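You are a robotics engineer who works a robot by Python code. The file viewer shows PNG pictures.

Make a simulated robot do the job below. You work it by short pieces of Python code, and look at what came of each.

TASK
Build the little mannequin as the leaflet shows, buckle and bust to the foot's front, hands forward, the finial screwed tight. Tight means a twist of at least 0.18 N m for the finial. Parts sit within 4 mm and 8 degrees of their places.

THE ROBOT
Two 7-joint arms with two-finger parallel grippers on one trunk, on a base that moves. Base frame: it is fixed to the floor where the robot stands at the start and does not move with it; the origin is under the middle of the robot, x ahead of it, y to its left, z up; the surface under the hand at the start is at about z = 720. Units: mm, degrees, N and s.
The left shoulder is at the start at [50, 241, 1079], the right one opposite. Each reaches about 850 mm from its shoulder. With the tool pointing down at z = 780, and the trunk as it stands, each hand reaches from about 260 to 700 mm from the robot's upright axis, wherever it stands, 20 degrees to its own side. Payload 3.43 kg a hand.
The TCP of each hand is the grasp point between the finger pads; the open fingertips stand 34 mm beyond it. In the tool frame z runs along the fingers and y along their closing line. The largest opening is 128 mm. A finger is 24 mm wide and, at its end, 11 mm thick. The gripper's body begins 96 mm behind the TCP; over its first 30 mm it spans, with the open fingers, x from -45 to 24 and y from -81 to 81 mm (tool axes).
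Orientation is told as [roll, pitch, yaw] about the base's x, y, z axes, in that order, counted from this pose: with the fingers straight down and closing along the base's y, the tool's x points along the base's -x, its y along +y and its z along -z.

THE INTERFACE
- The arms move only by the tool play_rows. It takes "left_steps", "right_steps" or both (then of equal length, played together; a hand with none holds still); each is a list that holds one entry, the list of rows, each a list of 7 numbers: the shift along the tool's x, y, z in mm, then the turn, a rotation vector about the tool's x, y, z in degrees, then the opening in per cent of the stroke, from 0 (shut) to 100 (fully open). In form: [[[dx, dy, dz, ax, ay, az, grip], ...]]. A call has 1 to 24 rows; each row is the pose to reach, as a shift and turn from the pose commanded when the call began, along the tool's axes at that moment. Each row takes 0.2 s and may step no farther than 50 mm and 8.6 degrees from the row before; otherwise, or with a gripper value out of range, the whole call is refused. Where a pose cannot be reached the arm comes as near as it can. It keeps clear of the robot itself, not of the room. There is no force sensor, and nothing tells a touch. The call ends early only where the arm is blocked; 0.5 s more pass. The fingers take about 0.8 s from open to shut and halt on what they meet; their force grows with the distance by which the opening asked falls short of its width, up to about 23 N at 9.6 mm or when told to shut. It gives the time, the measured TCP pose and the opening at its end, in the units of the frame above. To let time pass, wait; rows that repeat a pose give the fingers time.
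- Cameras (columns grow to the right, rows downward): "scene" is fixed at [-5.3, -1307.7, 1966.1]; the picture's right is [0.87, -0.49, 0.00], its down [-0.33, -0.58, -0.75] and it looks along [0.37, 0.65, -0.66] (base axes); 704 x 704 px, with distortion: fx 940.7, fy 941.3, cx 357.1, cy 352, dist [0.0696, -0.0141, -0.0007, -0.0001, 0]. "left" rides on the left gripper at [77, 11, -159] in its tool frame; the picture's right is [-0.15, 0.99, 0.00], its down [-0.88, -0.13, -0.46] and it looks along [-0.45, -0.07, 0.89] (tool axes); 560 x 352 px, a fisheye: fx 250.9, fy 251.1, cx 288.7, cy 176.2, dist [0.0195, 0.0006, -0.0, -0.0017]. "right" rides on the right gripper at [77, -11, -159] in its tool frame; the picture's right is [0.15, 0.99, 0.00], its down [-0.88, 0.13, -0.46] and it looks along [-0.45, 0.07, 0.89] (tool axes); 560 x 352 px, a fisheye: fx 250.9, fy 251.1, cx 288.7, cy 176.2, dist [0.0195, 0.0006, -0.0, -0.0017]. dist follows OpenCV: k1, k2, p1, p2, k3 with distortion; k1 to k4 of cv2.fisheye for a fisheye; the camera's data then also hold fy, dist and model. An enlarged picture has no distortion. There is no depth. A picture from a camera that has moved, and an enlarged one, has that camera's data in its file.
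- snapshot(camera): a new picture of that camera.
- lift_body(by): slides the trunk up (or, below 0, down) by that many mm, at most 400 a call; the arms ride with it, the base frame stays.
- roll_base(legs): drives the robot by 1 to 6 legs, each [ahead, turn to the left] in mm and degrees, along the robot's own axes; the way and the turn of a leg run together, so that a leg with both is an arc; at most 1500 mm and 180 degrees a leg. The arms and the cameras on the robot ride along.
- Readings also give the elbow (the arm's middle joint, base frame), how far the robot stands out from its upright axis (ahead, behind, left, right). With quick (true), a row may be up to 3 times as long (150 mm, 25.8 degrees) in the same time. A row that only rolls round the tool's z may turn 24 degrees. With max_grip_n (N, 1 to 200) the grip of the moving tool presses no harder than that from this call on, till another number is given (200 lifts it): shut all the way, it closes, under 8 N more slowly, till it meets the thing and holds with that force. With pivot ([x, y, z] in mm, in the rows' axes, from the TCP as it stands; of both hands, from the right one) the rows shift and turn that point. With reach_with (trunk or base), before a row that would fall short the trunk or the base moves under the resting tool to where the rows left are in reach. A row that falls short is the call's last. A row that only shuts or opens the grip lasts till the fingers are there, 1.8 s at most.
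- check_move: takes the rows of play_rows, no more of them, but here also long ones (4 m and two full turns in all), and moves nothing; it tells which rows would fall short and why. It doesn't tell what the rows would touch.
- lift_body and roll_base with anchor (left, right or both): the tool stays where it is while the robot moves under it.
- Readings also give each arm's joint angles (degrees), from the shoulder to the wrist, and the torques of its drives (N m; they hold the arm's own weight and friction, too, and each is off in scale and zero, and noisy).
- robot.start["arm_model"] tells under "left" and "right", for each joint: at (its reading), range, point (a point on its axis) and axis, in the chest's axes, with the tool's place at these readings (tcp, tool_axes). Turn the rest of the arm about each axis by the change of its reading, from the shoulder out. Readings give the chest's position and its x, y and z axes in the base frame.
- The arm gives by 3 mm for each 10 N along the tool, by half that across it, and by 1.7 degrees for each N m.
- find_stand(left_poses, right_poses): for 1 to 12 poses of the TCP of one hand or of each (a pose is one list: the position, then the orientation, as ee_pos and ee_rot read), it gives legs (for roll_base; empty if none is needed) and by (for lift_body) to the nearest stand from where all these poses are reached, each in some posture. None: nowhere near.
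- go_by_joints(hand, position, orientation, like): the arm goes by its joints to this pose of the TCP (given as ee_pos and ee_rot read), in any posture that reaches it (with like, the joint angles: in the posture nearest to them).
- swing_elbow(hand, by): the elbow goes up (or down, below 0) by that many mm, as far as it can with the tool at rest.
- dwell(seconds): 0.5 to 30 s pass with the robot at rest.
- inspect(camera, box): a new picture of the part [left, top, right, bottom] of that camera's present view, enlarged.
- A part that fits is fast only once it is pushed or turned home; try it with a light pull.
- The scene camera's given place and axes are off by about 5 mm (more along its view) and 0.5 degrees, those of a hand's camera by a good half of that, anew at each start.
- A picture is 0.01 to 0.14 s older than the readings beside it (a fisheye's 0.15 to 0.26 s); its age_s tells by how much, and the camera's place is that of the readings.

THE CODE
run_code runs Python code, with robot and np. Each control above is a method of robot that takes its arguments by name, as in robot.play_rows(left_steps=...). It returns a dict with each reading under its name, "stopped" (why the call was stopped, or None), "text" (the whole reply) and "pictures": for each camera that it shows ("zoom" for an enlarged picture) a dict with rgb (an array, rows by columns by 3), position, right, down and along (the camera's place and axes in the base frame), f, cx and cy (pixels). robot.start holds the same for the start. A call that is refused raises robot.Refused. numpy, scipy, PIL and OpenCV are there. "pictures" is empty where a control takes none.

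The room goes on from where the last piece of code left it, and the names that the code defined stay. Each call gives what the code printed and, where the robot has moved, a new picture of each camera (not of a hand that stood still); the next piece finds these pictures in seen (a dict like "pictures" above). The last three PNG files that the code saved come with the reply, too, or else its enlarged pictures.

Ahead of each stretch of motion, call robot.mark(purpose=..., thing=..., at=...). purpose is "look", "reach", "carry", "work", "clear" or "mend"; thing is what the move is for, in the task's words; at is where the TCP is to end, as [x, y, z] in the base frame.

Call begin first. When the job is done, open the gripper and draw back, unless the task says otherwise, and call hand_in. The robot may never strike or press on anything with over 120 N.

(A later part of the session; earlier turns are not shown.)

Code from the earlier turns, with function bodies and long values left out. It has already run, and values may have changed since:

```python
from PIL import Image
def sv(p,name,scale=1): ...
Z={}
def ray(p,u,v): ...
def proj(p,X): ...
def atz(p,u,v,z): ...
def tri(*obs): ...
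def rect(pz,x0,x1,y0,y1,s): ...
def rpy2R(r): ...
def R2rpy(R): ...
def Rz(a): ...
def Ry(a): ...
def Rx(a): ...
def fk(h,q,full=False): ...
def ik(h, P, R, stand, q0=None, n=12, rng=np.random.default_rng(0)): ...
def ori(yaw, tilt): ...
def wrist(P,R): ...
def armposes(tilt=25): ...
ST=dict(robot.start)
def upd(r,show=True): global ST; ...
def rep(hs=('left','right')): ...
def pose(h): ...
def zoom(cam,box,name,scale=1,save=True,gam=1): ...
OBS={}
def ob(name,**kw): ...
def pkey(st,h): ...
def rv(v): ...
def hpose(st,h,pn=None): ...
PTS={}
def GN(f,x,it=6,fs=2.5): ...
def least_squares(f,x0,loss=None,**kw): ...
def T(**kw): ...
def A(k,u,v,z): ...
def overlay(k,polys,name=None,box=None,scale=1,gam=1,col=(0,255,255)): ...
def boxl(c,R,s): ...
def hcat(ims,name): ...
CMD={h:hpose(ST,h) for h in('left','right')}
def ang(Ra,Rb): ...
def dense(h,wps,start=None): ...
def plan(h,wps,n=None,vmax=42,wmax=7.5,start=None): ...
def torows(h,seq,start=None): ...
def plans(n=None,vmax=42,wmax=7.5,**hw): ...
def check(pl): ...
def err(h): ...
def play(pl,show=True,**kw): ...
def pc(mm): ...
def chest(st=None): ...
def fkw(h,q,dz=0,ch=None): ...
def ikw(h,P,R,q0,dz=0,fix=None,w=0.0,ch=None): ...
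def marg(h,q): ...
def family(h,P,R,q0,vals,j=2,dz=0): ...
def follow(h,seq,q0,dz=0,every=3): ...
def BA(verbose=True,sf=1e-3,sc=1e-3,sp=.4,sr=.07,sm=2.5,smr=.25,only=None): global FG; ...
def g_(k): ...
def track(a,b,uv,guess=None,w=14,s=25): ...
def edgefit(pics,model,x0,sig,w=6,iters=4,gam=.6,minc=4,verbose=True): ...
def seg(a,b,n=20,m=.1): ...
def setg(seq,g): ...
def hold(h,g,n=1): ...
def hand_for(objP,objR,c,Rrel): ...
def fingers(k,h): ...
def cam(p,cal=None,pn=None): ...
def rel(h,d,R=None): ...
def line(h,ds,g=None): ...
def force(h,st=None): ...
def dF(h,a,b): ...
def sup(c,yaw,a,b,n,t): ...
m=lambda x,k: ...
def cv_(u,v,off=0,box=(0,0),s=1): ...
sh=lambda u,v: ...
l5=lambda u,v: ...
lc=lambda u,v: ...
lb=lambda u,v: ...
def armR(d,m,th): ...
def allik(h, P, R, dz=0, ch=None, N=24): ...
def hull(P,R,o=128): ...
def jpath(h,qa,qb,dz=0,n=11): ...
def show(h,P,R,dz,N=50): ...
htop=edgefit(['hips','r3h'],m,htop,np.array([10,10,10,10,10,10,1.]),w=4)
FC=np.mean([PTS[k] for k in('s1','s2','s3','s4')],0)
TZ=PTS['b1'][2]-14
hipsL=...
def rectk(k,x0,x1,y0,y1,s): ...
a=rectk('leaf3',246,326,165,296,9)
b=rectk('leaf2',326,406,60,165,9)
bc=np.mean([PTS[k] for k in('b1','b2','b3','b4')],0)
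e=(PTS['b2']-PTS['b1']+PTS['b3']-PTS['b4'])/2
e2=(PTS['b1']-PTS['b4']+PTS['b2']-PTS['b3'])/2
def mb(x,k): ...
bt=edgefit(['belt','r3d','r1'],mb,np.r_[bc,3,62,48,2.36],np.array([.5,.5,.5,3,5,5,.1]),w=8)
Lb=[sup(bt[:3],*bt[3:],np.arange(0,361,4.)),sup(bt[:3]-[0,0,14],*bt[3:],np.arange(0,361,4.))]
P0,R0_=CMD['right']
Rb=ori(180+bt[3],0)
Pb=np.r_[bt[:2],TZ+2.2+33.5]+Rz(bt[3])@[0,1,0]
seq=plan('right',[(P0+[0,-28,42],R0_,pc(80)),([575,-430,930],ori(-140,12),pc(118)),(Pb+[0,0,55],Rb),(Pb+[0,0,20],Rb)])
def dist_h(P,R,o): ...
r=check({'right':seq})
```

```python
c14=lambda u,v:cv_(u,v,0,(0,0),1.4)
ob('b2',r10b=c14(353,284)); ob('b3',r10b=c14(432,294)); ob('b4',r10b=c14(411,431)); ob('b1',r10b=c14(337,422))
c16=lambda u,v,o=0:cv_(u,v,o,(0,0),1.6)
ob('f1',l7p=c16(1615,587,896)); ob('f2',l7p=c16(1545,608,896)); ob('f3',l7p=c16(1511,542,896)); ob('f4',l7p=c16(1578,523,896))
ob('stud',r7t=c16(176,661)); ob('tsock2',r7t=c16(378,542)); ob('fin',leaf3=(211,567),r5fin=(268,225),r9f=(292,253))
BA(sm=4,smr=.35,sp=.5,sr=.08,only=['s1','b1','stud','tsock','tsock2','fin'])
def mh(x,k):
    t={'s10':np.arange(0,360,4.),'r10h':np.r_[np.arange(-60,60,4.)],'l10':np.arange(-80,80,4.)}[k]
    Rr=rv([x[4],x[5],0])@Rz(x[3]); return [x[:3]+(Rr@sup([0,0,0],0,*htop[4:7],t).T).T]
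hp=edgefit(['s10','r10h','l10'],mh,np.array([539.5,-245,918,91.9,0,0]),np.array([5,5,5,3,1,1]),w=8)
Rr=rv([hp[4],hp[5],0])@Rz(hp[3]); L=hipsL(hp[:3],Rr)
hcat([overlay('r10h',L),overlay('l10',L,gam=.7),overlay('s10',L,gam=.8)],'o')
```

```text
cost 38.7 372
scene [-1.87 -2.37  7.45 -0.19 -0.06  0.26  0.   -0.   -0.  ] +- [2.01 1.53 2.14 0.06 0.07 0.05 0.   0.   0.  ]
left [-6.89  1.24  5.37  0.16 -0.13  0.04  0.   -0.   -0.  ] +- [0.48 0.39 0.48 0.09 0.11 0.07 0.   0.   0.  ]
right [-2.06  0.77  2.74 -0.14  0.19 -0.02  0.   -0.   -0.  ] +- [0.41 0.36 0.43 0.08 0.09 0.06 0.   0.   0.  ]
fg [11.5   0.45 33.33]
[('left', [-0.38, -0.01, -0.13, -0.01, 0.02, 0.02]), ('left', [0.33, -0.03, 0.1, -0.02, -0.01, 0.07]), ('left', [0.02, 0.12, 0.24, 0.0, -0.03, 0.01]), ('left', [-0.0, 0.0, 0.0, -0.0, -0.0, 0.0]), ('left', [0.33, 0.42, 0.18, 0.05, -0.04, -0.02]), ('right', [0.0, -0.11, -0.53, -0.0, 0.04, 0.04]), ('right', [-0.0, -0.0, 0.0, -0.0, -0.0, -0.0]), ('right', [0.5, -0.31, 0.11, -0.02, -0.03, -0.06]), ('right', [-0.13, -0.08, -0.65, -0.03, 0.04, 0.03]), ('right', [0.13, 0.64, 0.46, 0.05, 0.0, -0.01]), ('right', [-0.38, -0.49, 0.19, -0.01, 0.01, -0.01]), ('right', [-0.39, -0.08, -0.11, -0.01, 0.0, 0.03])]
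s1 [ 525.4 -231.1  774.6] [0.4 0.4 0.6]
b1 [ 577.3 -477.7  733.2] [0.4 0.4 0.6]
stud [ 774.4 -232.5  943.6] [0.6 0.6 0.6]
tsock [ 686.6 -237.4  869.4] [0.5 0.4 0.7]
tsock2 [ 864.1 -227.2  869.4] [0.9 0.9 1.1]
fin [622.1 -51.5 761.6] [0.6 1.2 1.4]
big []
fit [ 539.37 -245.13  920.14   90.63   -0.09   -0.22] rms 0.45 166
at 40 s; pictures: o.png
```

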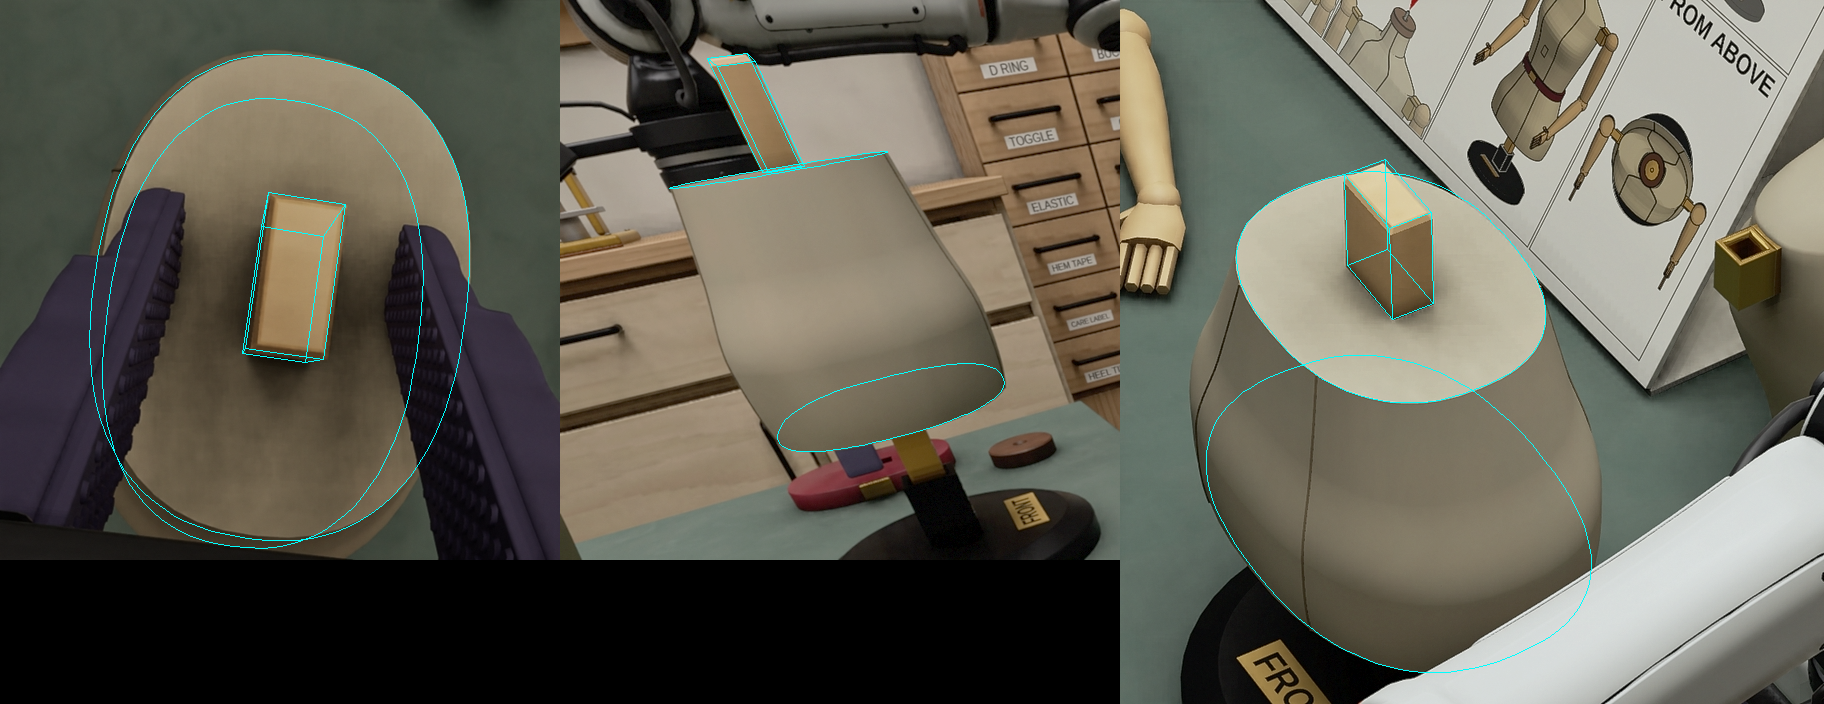

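```python
play({'right':line('right',[[.2,0,-8],[.3,0,-16],[.3,0,-20.2]])},show=False)
play({'right':hold('right',0)})
zoom('right',[215,85,365,240],'r11b',save=False)
P,R=hpose(ST,'right'); bc=np.mean([PTS[k] for k in('b1','b2','b3','b4')],0)
belt_c=R.T@(bc-P); belt_R=R.T@Rz(3.0); print(belt_c)
Pi,Ri=hand_for([hp[0],hp[1],960+10+14],Rz(91.3),belt_c,belt_R); print(Pi,R2rpy(Ri))
pl=plans(right=[(Pb+[0,0,50],Rb),([575,-430,950],ori(-150,0)),(Pi+[5,-50,8],ori(-103,0)),(Pi,Ri)],vmax=36,wmax=7)
print([(P+R@belt_c-[0,0,14]).round(0).tolist() for P,R,g in pl['right'][::2]])
follow('right',pl['right'],ST['right_joint angles'],every=5)
r=check(pl)
```

```text
right [593.4, -483.2, 756.1] [0.0, 0.0, -177.1] open 95.6 q [70.4, 39.1, -72.5, 70.6, -105.8, 89.4, 9.2] tq [15.48, 0.88, 8.18, 1.89, 0.03, 0.02, -0.03]
t 42.1 base [138.7, -35.1, -17.2] chest [143.6, -38.6, 1077.6]
right meas-cmd [-0.3  1.3  1.1] [0.   0.   0.04]
[ 0.88  2.22 22.84]
[ 537.17 -246.05 1006.84] [  0.    0.  -88.8]
[[595.0, -487.0, 730.0], [593.0, -483.0, 801.0], [586.0, -460.0, 867.0], [577.0, -431.0, 914.0], [566.0, -395.0, 944.0], [556.0, -355.0, 965.0], [547.0, -313.0, 977.0], [541.0, -265.0, 975.0], [539.0, -245.0, 970.0]]
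0 [ 594. -485.  767.] [  72.   39.  -72.   71. -105.   91.    9.] e 0.0 m 24 elb [ 296. -529. 1004.]
5 [ 580. -445.  930.] [ 87.  39. -68.  79. -97. 109.  -2.] e 0.0 m 6 elb [ 308. -531. 1070.]
10 [ 554. -355. 1002.] [ 93.  32. -65.  88. -88. 117. -19.] e 0.0 m -2 elb [ 334. -508. 1101.]
15 [ 538. -251. 1008.] [ 94.  21. -64.  93. -85. 117. -34.] e 0.0 m -2 elb [ 373. -462. 1107.]
16 [ 537. -246. 1007.] [ 94.  21. -64.  93. -85. 117. -34.] e 0.0 m -2 elb [ 375. -459. 1106.]
17 rows: every row is in reach
at 42 s; pictures: scene, right, 151_zoom.png
```

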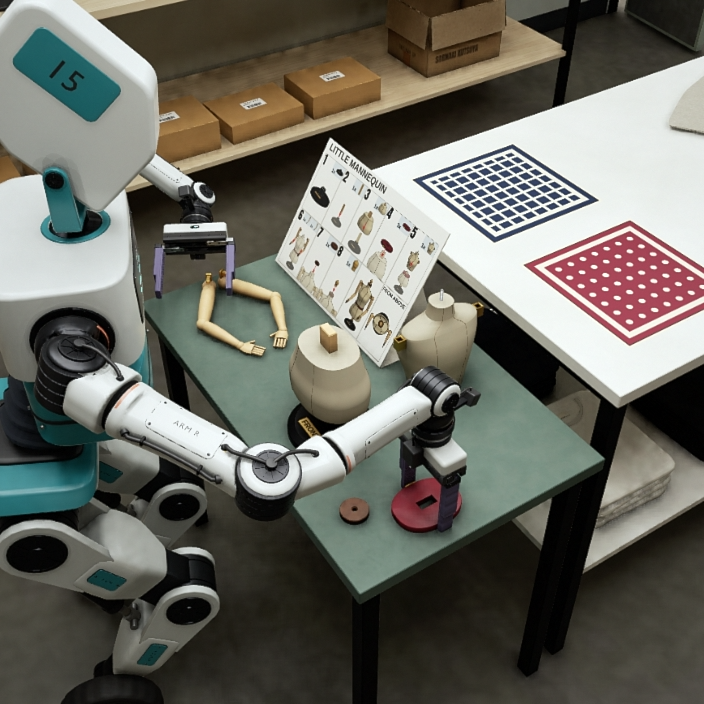

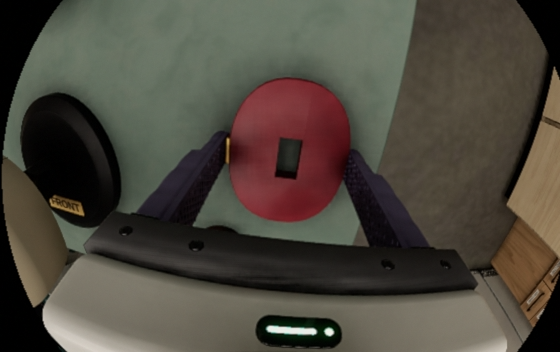

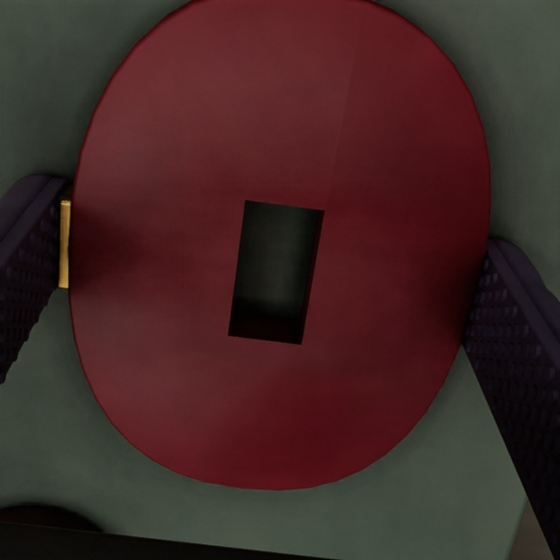

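```python
cs=np.array([A('r11b',u,v,bc[2]) for u,v in [(245,200),(324,210),(302,345),(228,335)]]); e=(cs[0]+cs[1]-cs[2]-cs[3])/2; yw=np.degrees(np.arctan2(e[1],e[0]))
print(cs.mean(0),yw,np.linalg.norm(e))
belt_c=R_=None
P,R=hpose(ST,'right'); belt_c=R.T@(cs.mean(0)-P); belt_R=R.T@Rz(yw); print(belt_c)
Pi,Ri=hand_for([hp[0],hp[1],960+10+14],Rz(91.3),belt_c,belt_R); print(Pi,R2rpy(Ri))
pl=plans(right=[(Pb+[0,0,50],Rb),([575,-430,950],ori(-150,0)),(Pi+[5,-50,8],ori(-103,0)),(Pi,Ri)],vmax=36,wmax=7)
robot.mark(purpose='carry',thing='belt',at=[float(a) for a in Pi-[0,0,50]])
play(pl)
zoom('right',[215,85,365,240],'r12b',save=False); zoom('scene',[275,270,415,410],'s12',save=False); zoom('left',[105,0,195,90],'l12',save=False)
def beltL():
    P,R=hpose(ST,'right'); C_=P+R@belt_c; Rr=R@belt_R; print('belt bottom',C_-14*Rr[:,2])
    return [C_+(Rr@sup([0,0,z],0,*bt[4:7],np.arange(0,361,4.)).T).T for z in(0,-14)]+boxl(C_+Rr@[0,0,-7],Rr,[33.2,17.3,14])
Lt=boxl(hp[:3]+[0,0,20],Rz(91.3),[31.6,15.6,40]); L=beltL()+Lt
hcat([overlay('r12b',L),overlay('l12',L,gam=.7),overlay('s12',L,gam=.8)],'o')
zoom('right',[260,125,320,190],'r12c',gam=.7)
```

```text
[ 593.06 -484.56  733.26] 3.7320427395104456 33.67178225269165
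[-0.4   1.34 22.84]
[ 538.02 -244.73 1006.84] [  0.     0.   -89.53]
right [538.2, -243.6, 1007.7] [0.1, 0.0, -89.8] open 95.6 q [110.6, 24.2, -86.8, 92.7, -70.5, 100.4, -36.7] tq [13.49, -0.03, 9.35, -1.98, 0.01, -0.03, 0.07]
t 45.9 base [138.7, -35.1, -17.2] chest [143.6, -38.6, 1077.5]
right meas-cmd [0.2 1.1 0.9] [ 0.   -0.1  -0.27]
belt bottom [ 539.61 -244.    970.87]
at 46 s; pictures: scene, right, o.png, r12c.png
```

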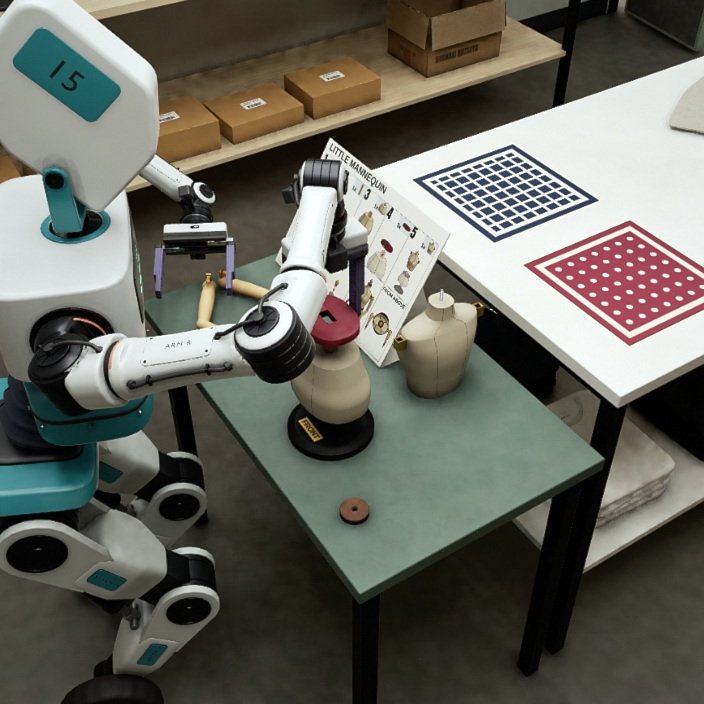

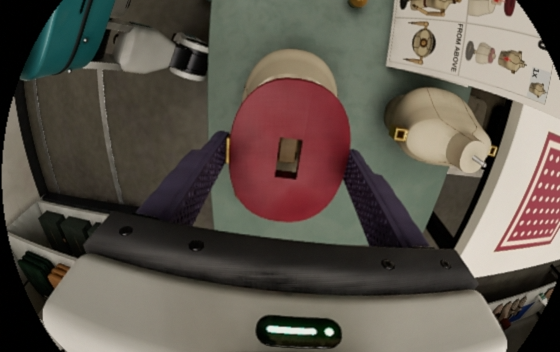

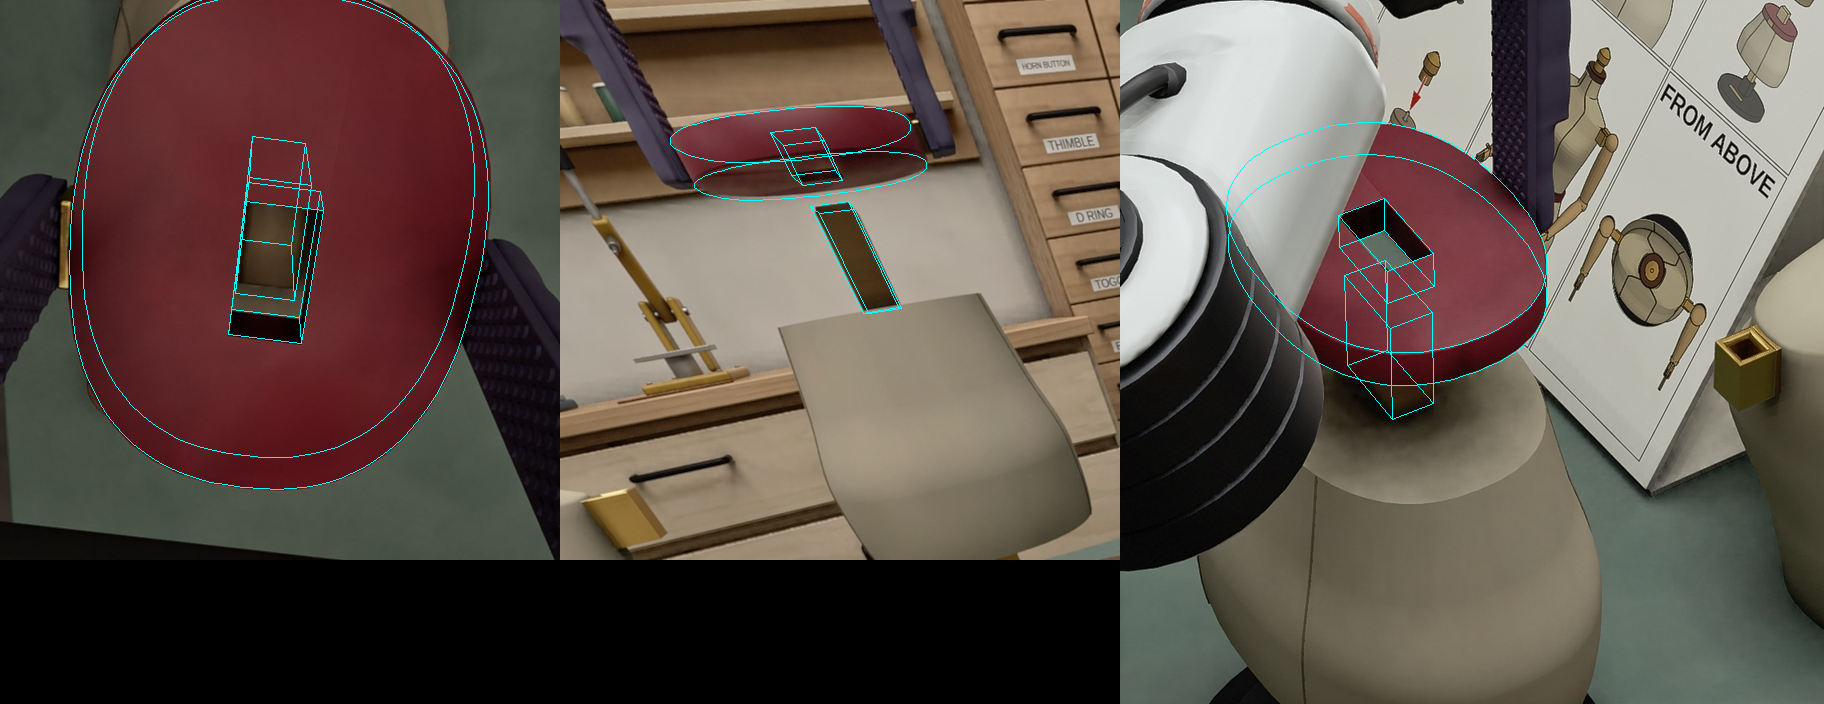

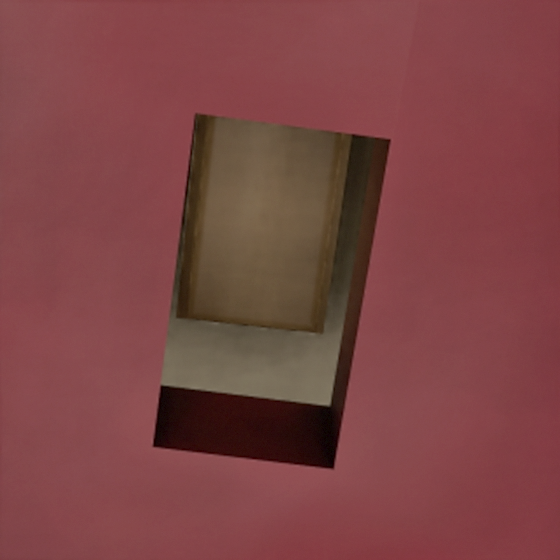

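```python
zoom('right',[375,75,505,195],'r12t',save=False)
t1,t2,t3=A('r12c',177,318,958),A('r12c',323,333,958),A('r12c',351,136,958); h1,h2=A('r12c',161,385,970.9),A('r12c',331,406,970.9); h3=A('r12c',390,140,984.9);h4=A('r12c',333,468,984.9)
d=(t1+t2)/2-(h1+h2)/2; print(t1,t2,h1,h2,d,'yaw tenon',np.degrees(np.arctan2(*(t3-t2)[1::-1])),'slot',np.degrees(np.arctan2(*(h3-h4)[1::-1])))
dx,dy=d[0],d[1]-0.85; print(dx,dy)
dx,dy=float(np.clip(dx,-1.2,1.2)),float(np.clip(dy,-1.5,1.5))
free=dict(ST)
play({'right':line('right',[[dx,dy,-4],[dx,dy,-10],[dx,dy,-15],[dx,dy,-19]])}); print('F',dF('right',free,ST))
zoom('right',[215,85,365,240],'r13b',save=False); print(track('r12b','r13b',(302,345)),track('r12b','r13b',(270,489)))
```

```text
[ 532.12 -259.    958.  ] [ 547.91 -258.41  958.  ] [ 531.18 -260.99  970.9 ] [ 548.77 -260.77  970.9 ] [  0.04   2.17 -12.9 ] yaw tenon 91.88761074367183 slot 90.66360655761135
0.03924905676353774 1.3238318798099384
right [537.2, -244.0, 992.6] [0.4, -0.3, -89.4] open 95.7 q [109.2, 24.4, -87.5, 94.1, -72.0, 99.0, -36.4] tq [9.96, -0.83, 5.54, -1.46, 0.19, -0.18, -0.04]
t 47.1 base [138.7, -35.1, -17.2] chest [143.1, -38.4, 1077.6]
right meas-cmd [-0.9 -0.6  4.8] [-0.3  -0.4   0.13]
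F [-0.  -0.6 10.8]
((302.9, 346.9), 1.0) ((268.8, 501.0), 1.0)
at 47 s; pictures: scene, right, 160_zoom.png, 162_zoom.png
```

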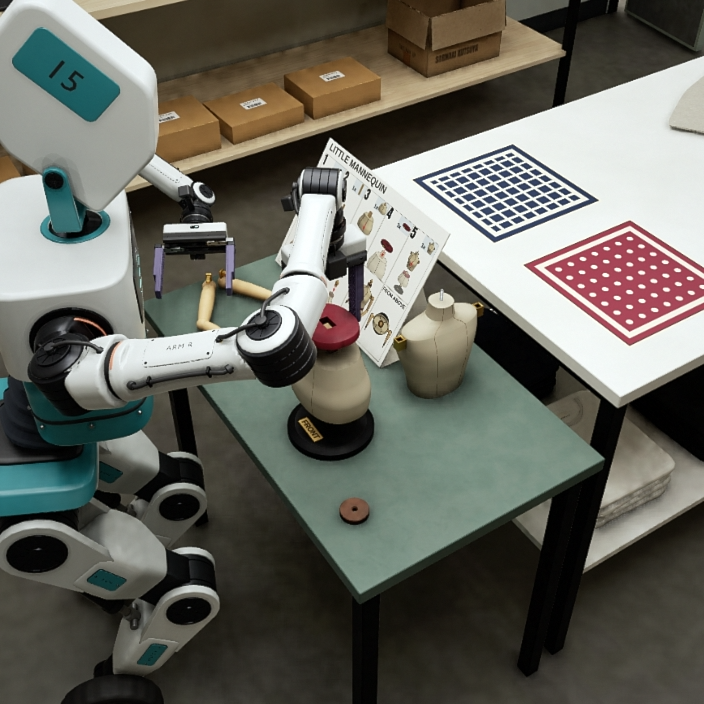

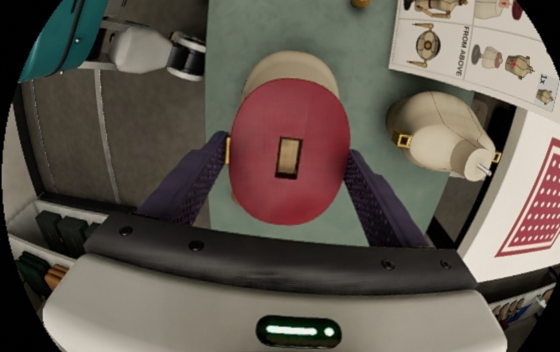

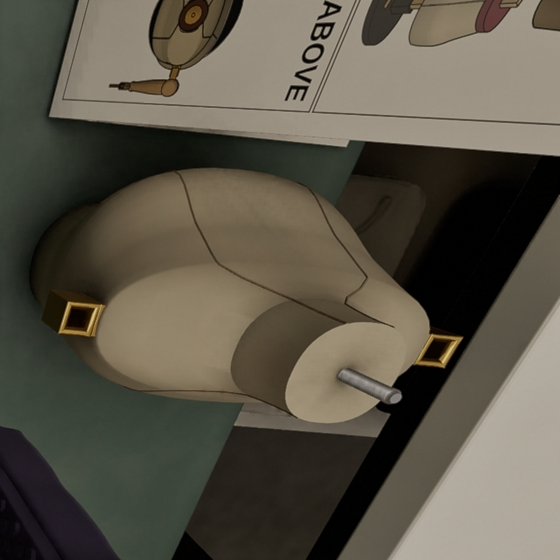

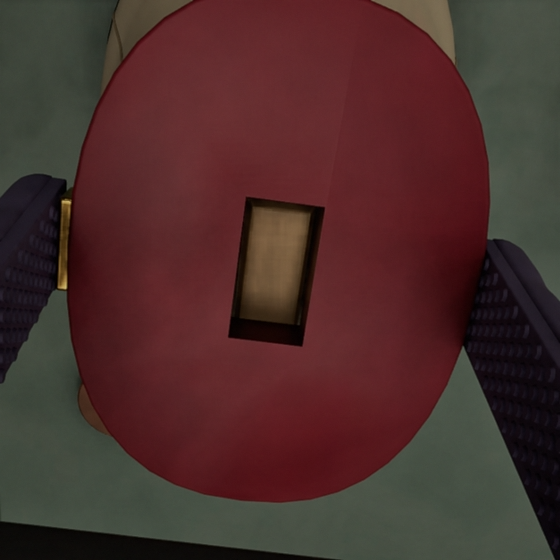

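```python
zoom('right',[260,125,320,190],'r13c',save=False); zoom('scene',[295,295,365,365],'s13',save=False); zoom('left',[115,5,185,75],'l13',save=False)
zoom('right',[215,65,365,240],'r13d',save=False)
def beltM(x,k):
    Rr=rv([x[4],x[5],0])@Rz(x[3]); C_=x[:3]; W=lambda P:C_+(Rr@np.array(P).T).T
    hx,hy=16.8,8.75
    slot=[W(seg([a*hx,-hy,0],[a*hx,hy,0])) for a in(-1,1)]+[W(seg([-hx,a*hy,0],[hx,a*hy,0])) for a in(-1,1)]
    if k=='r13d': return slot+[W(sup([0,0,0],0,*bt[4:7],np.r_[np.arange(20,70,4.),np.arange(110,250,4.),np.arange(290,340,4.)]))]
    if k=='r13c': return slot
    if k=='s13': return slot+[W(sup([0,0,0],0,*bt[4:7],np.arange(-50,10,3.))),W(sup([0,0,-14],0,*bt[4:7],np.arange(130,200,3.)-0))]
P,R=hpose(ST,'right'); C_=P+R@belt_c
bx=edgefit(['r13d','r13c','s13'],beltM,np.r_[C_+[0,0,2],91,-3,0],np.array([3,3,3,3,5,2.]),w=8)
Rr=rv([bx[4],bx[5],0])@Rz(bx[3]); print('bottom',bx[:3]-14*Rr[:,2])
L=[bx[:3]+(Rr@sup([0,0,z],0,*bt[4:7],np.arange(0,361,4.)).T).T for z in(0,-14)]+boxl(bx[:3]+Rr@[0,0,-7],Rr,[33.6,17.5,14])
hcat([overlay('r13c',L+Lt,gam=.6),overlay('l13',L+Lt,gam=.6),overlay('s13',L+Lt,gam=.7)],'o')
hcat([overlay('r13c',[],gam=.6),overlay('l13',[],gam=.6),overlay('s13',[],gam=.7)],'o2')
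```

```text
fit [ 538.57 -243.03  972.14   90.99   -6.38    0.74] rms 0.74 329
bottom [ 538.39 -244.58  958.23]
at 47 s; pictures: o.png, o2.png
```

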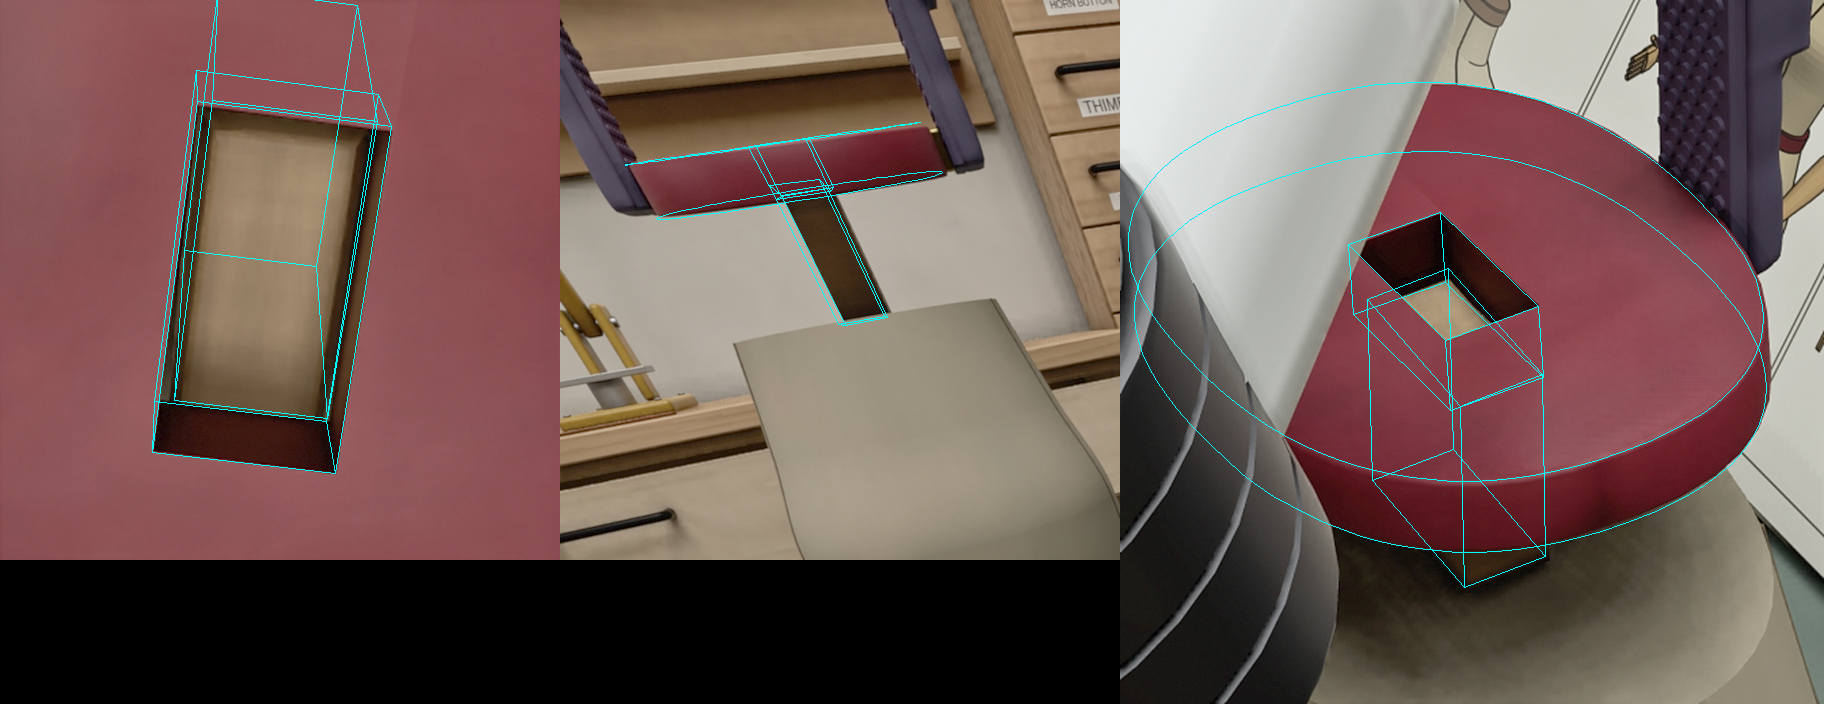

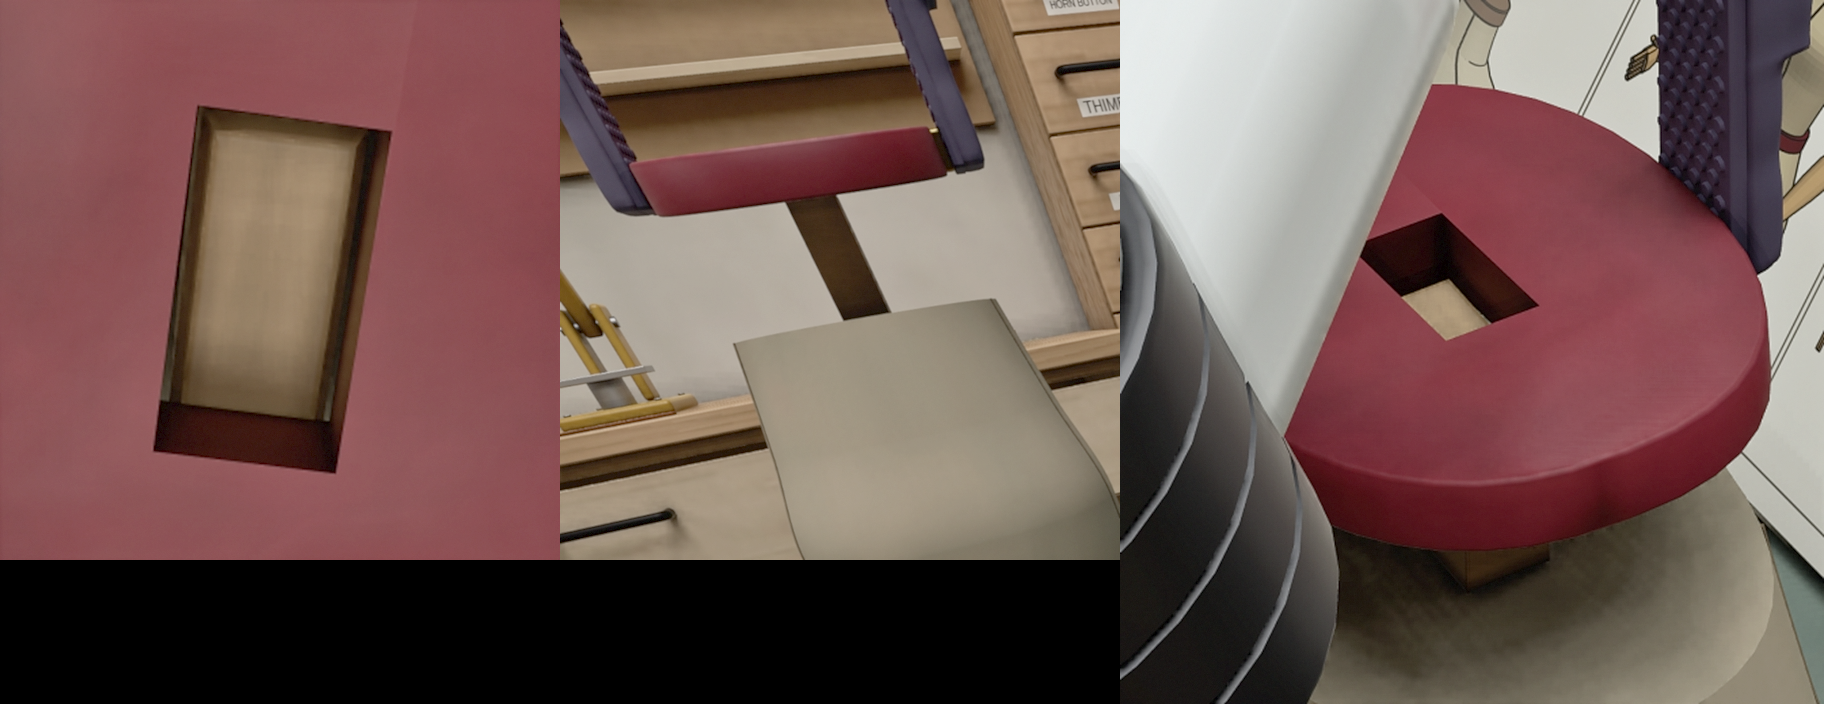

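```python
upd(robot.dwell(seconds=0.5),False)
zoom('right',[260,125,320,190],'r13c',save=False); zoom('scene',[295,295,365,365],'s13',save=False); zoom('right',[215,65,365,240],'r13d',save=False)
for n,k in [('b1','r10b'),('b2','r10b'),('b3','r10b'),('b4','r10b'),('stud','r7t'),('tsock2','r7t'),('stud','r9t'),('tsock','r9t'),('tsock2','r9t'),('lf1','r9t'),('fin','r9f')]: OBS[n].pop(k,None)
BA(sm=4,smr=.35,sp=.5,sr=.08,only=['s1','b1','stud','tsock','fin'])
bx=edgefit(['r13d','r13c','s13'],beltM,bx,np.array([3,3,3,3,5,2.]),w=6)
Rr=rv([bx[4],bx[5],0])@Rz(bx[3]); print('bottom',bx[:3]-14*Rr[:,2])
print('tenon far corner',T(r13c=(352,146),s13=(329,279)),A('s13',329,279,960),A('r13c',352,146,960),A('r13c',214,128,960))
print('tenon base',A('s13',1469-1120,591,920),A('s13',1550-1120,560,920))
print('model',Lt[0][:4])
overlay('r13c',[],'o',gam=.6,scale=2)
```

```text
cost 30.3 330
scene [-1.45 -2.11  7.28 -0.18  0.    0.22  0.   -0.    0.  ] +- [2.18 1.74 2.5  0.06 0.08 0.06 0.   0.   0.  ]
left [-6.8   1.3   5.11  0.16 -0.12  0.07  0.    0.    0.  ] +- [0.49 0.39 0.51 0.09 0.11 0.07 0.   0.   0.  ]
right [-2.04  0.87  2.3  -0.1   0.25  0.03 -0.    0.   -0.  ] +- [0.44 0.45 0.51 0.11 0.1  0.07 0.   0.   0.  ]
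fg [11.52  0.6  33.45]
[('left', [-0.22, -0.03, -0.1, -0.01, 0.02, 0.02]), ('left', [0.17, -0.03, 0.07, -0.02, -0.01, 0.04]), ('left', [0.02, 0.11, 0.23, 0.0, -0.02, 0.01]), ('left', [0.0, 0.0, 0.0, 0.0, 0.0, 0.0]), ('left', [0.27, 0.22, 0.14, 0.02, -0.03, -0.04]), ('right', [0.01, -0.11, -0.52, 0.01, 0.04, 0.03]), ('right', [-0.0, 0.0, 0.0, -0.0, 0.0, -0.0]), ('right', [-0.18, -0.44, -0.55, -0.04, 0.03, -0.03]), ('right', [-0.06, 0.27, 0.65, 0.01, -0.0, -0.01])]
s1 [ 525.  -231.4  774.8] [0.4 0.5 0.6]
b1 [ 576.5 -478.1  733.6] [0.6 0.5 0.7]
stud [ 773.4 -233.8  944.4] [1.  0.9 0.8]
tsock [ 686.2 -238.   869.6] [0.6 0.5 0.7]
fin [623.6 -48.  758. ] [1.6 3.8 3.7]
big []
fit [ 538.63 -243.05  971.71   90.82   -7.86    0.54] rms 0.69 334
bottom [ 538.5  -244.96  957.84]
tenon far corner (array([ 545.2, -231.8,  960.1]), [0.3, 0.3]) [ 545.52 -231.74  960.  ] [ 544.91 -231.77  960.  ] [ 531.74 -232.01  960.  ]
tenon base [ 532.08 -262.42  920.  ] [ 547.59 -262.19  920.  ]
model [[ 547.52 -260.75  920.14]
 [ 546.81 -229.15  920.14]
 [ 531.21 -229.51  920.14]
 [ 531.93 -261.1   920.14]]
at 48 s; pictures: scene, o.png
```

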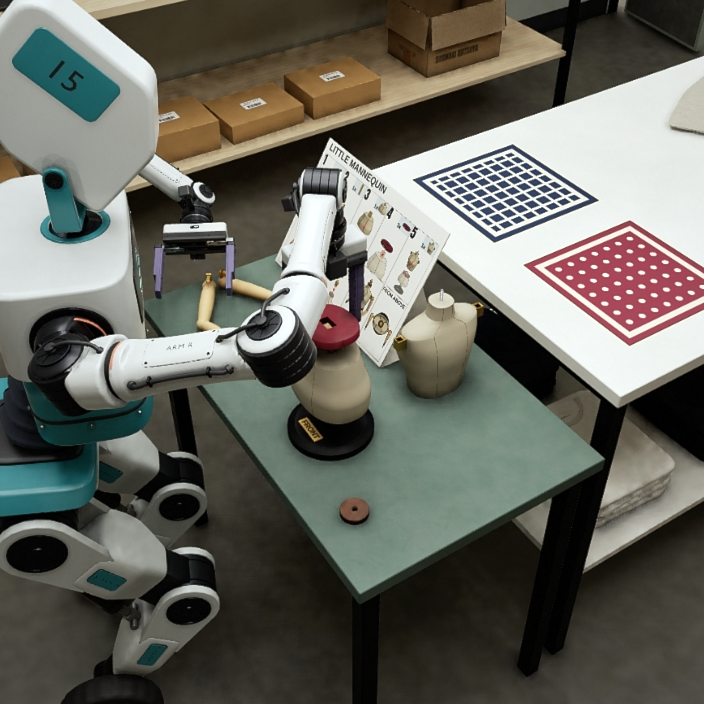

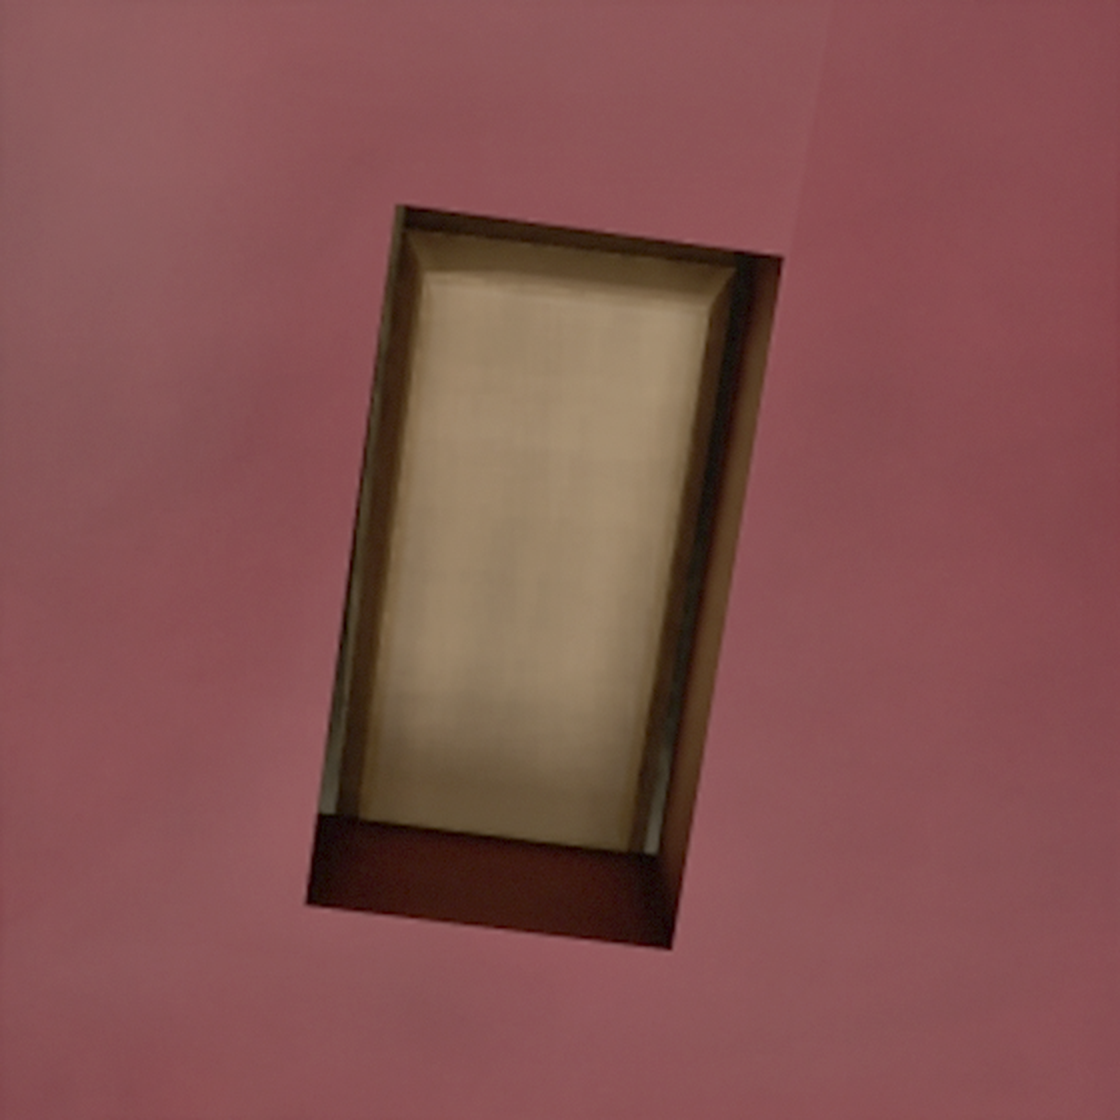

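```python
f1,f2=A('r13c',215.3,135.8,960),A('r13c',354.3,155.3,960); print(f1,f2,np.degrees(np.arctan2(*(f2-f1)[1::-1])))
P,R=hpose(ST,'right'); belt_c=R.T@(bx[:3]-P); belt_R=R.T@Rr
Pi,Ri=hand_for([539.0,-246.4,960+3+14],Rz(91.2),belt_c,belt_R); print(Pi,R2rpy(Ri))
robot.mark(purpose='mend',thing='belt',at=[float(a) for a in Pi])
P0,R0_=CMD['right']
pl=plans(right=[(P0+[0,0,8],R0_),(Pi,Ri)],n=4); play(pl); upd(robot.dwell(seconds=0.5),False)
zoom('right',[260,125,320,190],'r13c',save=False); zoom('scene',[295,295,365,365],'s13',save=False); zoom('right',[215,65,365,240],'r13d',save=False); zoom('left',[115,5,185,75],'l13',save=False)
P,R=hpose(ST,'right'); print('pred',P+R@belt_c)
bx=edgefit(['r13d','r13c','s13'],beltM,np.r_[P+R@belt_c,91.2,0,0],np.array([3,3,3,3,5,2.]),w=6)
Rr=rv([bx[4],bx[5],0])@Rz(bx[3]); print('bottom',bx[:3]-14*Rr[:,2])
L=[bx[:3]+(Rr@sup([0,0,z],0,*bt[4:7],np.arange(0,361,4.)).T).T for z in(0,-14)]+boxl(bx[:3]+Rr@[0,0,-7],Rr,[33.6,17.5,14])
hcat([overlay('r13c',[],gam=.6,scale=1.3),overlay('l13',L,gam=.6),overlay('s13',L,gam=.7)],'o')
```

```text
[ 531.98 -232.76  960.  ] [ 545.29 -232.65  960.  ] 0.45694034496830466
[ 537.5  -250.17  997.25] [  1.02   7.55 -88.98]
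right [537.1, -248.2, 998.0] [0.8, 7.7, -88.8] open 95.6 q [106.9, 29.7, -84.3, 94.9, -69.4, 96.1, -39.9] tq [13.48, -0.34, 9.49, -1.63, 0.17, -0.17, -0.06]
t 48.7 base [138.7, -35.1, -17.2] chest [143.6, -38.6, 1077.5]
right meas-cmd [-0.4  2.   0.7] [0.14 0.22 0.21]
pred [ 538.57 -244.45  977.64]
fit [ 538.66 -244.74  976.51   91.4    -0.22   -0.45] rms 0.6 297
bottom [ 538.77 -244.8   962.51]
at 49 s; pictures: scene, right, o.png
```

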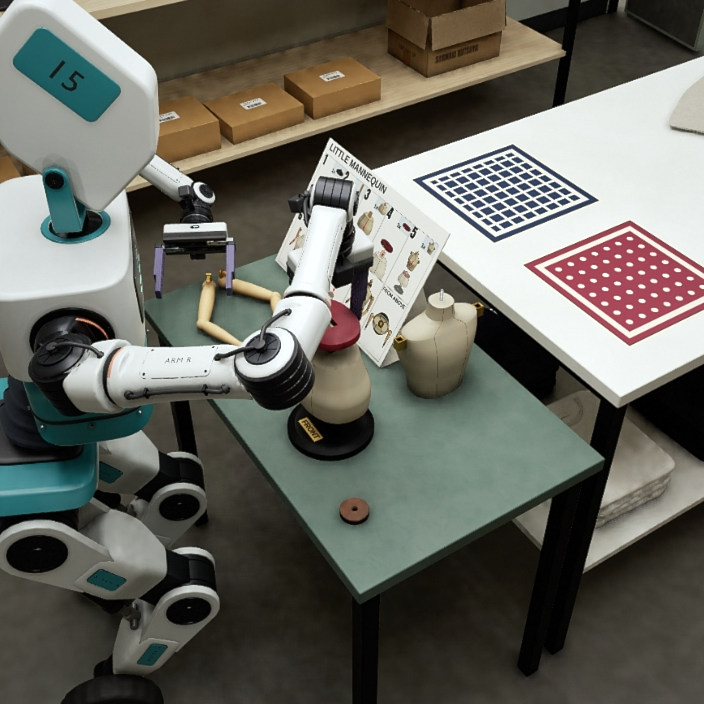

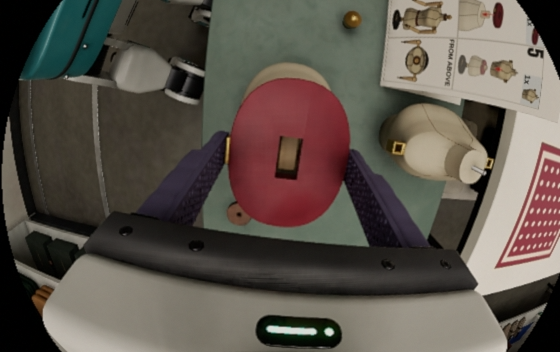

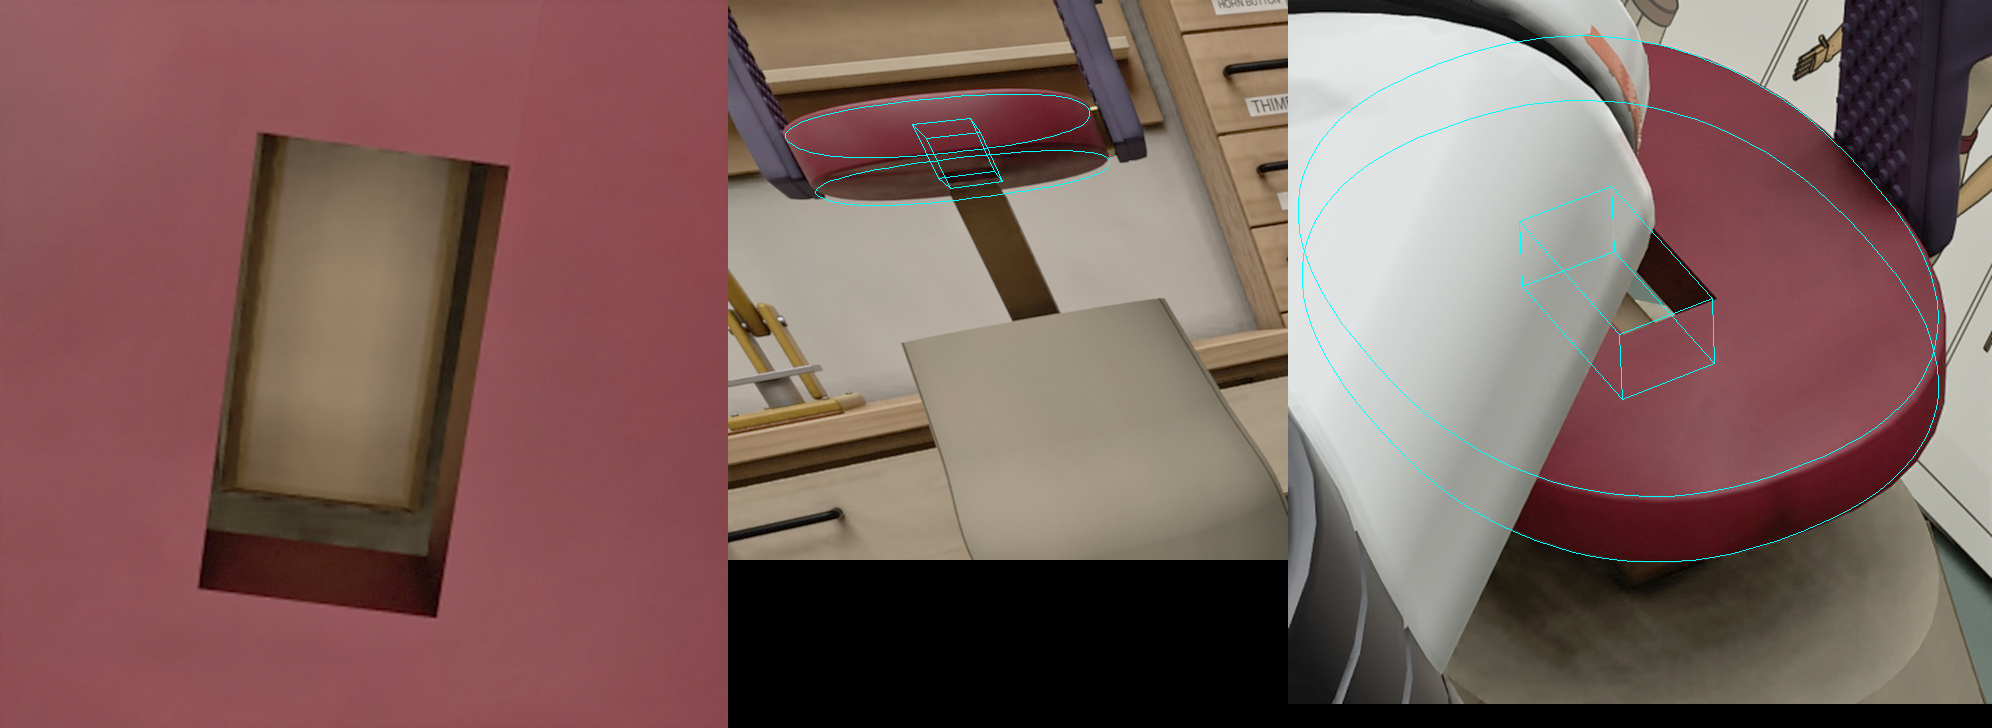

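```python
c13=lambda u,v:cv_(u,v,0,(0,0),1.3)
for zb in (962.5,963.5,964.5):
    h1,h2=A('r13c',*c13(207,530),zb),A('r13c',*c13(428,556),zb); h3,h4=A('r13c',*c13(198,588),zb+14),A('r13c',*c13(437,617),zb+14); h5,h6=A('r13c',*c13(257,132),zb+14),A('r13c',*c13(509,167),zb+14)
    print(zb,(h1+h2)/2,(h3+h4)/2,(h5+h6)/2,np.linalg.norm(h1-h2),np.linalg.norm(h3-h4))
t1,t2=A('r13c',*c13(238,489),960),A('r13c',*c13(406,507),960); t3,t4=A('r13c',*c13(223,491),957.5),A('r13c',*c13(419,512),957.5); t5=A('r13c',*c13(470,163),957.5)
print((t1+t2)/2,(t3+t4)/2,np.linalg.norm(t1-t2),np.linalg.norm(t3-t4),np.degrees(np.arctan2(*(t5-t4)[1::-1])),np.degrees(np.arctan2(*(h6-h4)[1::-1])))
```

```text
962.5 [ 539.42 -261.72  962.5 ] [ 539.08 -261.57  976.5 ] [ 538.24 -227.96  976.5 ] 17.39553116745118 17.647946658661482
963.5 [ 539.34 -261.38  963.5 ] [ 539.   -261.21  977.5 ] [ 538.16 -227.78  977.5 ] 17.30873082560662 17.553273178862934
964.5 [ 539.26 -261.05  964.5 ] [ 538.92 -260.85  978.5 ] [ 538.08 -227.61  978.5 ] 17.221930483762176 17.458599699064386
[ 539.35 -258.81  960.  ] [ 539.51 -259.9   957.5 ] 13.292792651523232 15.70603097263635 91.96415404369746 91.4581046395403
at 49 s; pictures: none, as the robot has not moved
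```

```python
robot.mark(purpose='carry',thing='belt',at=[537.3,-248,954.5])
free=dict(ST)
play({'right':line('right',[[.2,0,-3],[.2,0,-6],[.2,0,-9]])}); print('F',dF('right',free,ST))
if err('right')[0][2]<2:
    play({'right':line('right',[[0,0,-7],[0,0,-17],[0,0,-26],[0,0,-32],[0,0,-36]])}); print('F',dF('right',free,ST))
upd(robot.dwell(seconds=0.5),False)
zoom('left',[110,10,200,100],'l14',gam=.7); zoom('right',[215,65,365,240],'r14',gam=.7)
```

```text
right [537.9, -250.0, 988.2] [0.8, 7.7, -88.7] open 95.6 q [106.0, 30.1, -84.7, 95.7, -70.3, 95.2, -39.8] tq [14.0, -0.63, 8.94, -1.47, -0.01, -0.07, 0.04]
t 50.1 base [138.7, -35.1, -17.2] chest [143.6, -38.6, 1077.5]
right meas-cmd [ 0.2  0.2 -0.1] [0.14 0.22 0.31]
F [-0.   0.1  0.8]
right [536.5, -250.4, 954.2] [0.8, 7.7, -88.7] open 95.6 q [103.2, 31.3, -87.5, 98.8, -73.0, 91.0, -39.4] tq [12.78, -0.34, 8.53, -2.06, -0.08, 0.02, 0.0]
t 51.4 base [138.7, -35.1, -17.2] chest [144.0, -39.5, 1080.7]
right meas-cmd [-1.2 -0.2  1.9] [0.14 0.22 0.31]
F [-0.2  0.5  2.6]
at 52 s; pictures: scene, right, l14.png, r14.png
```

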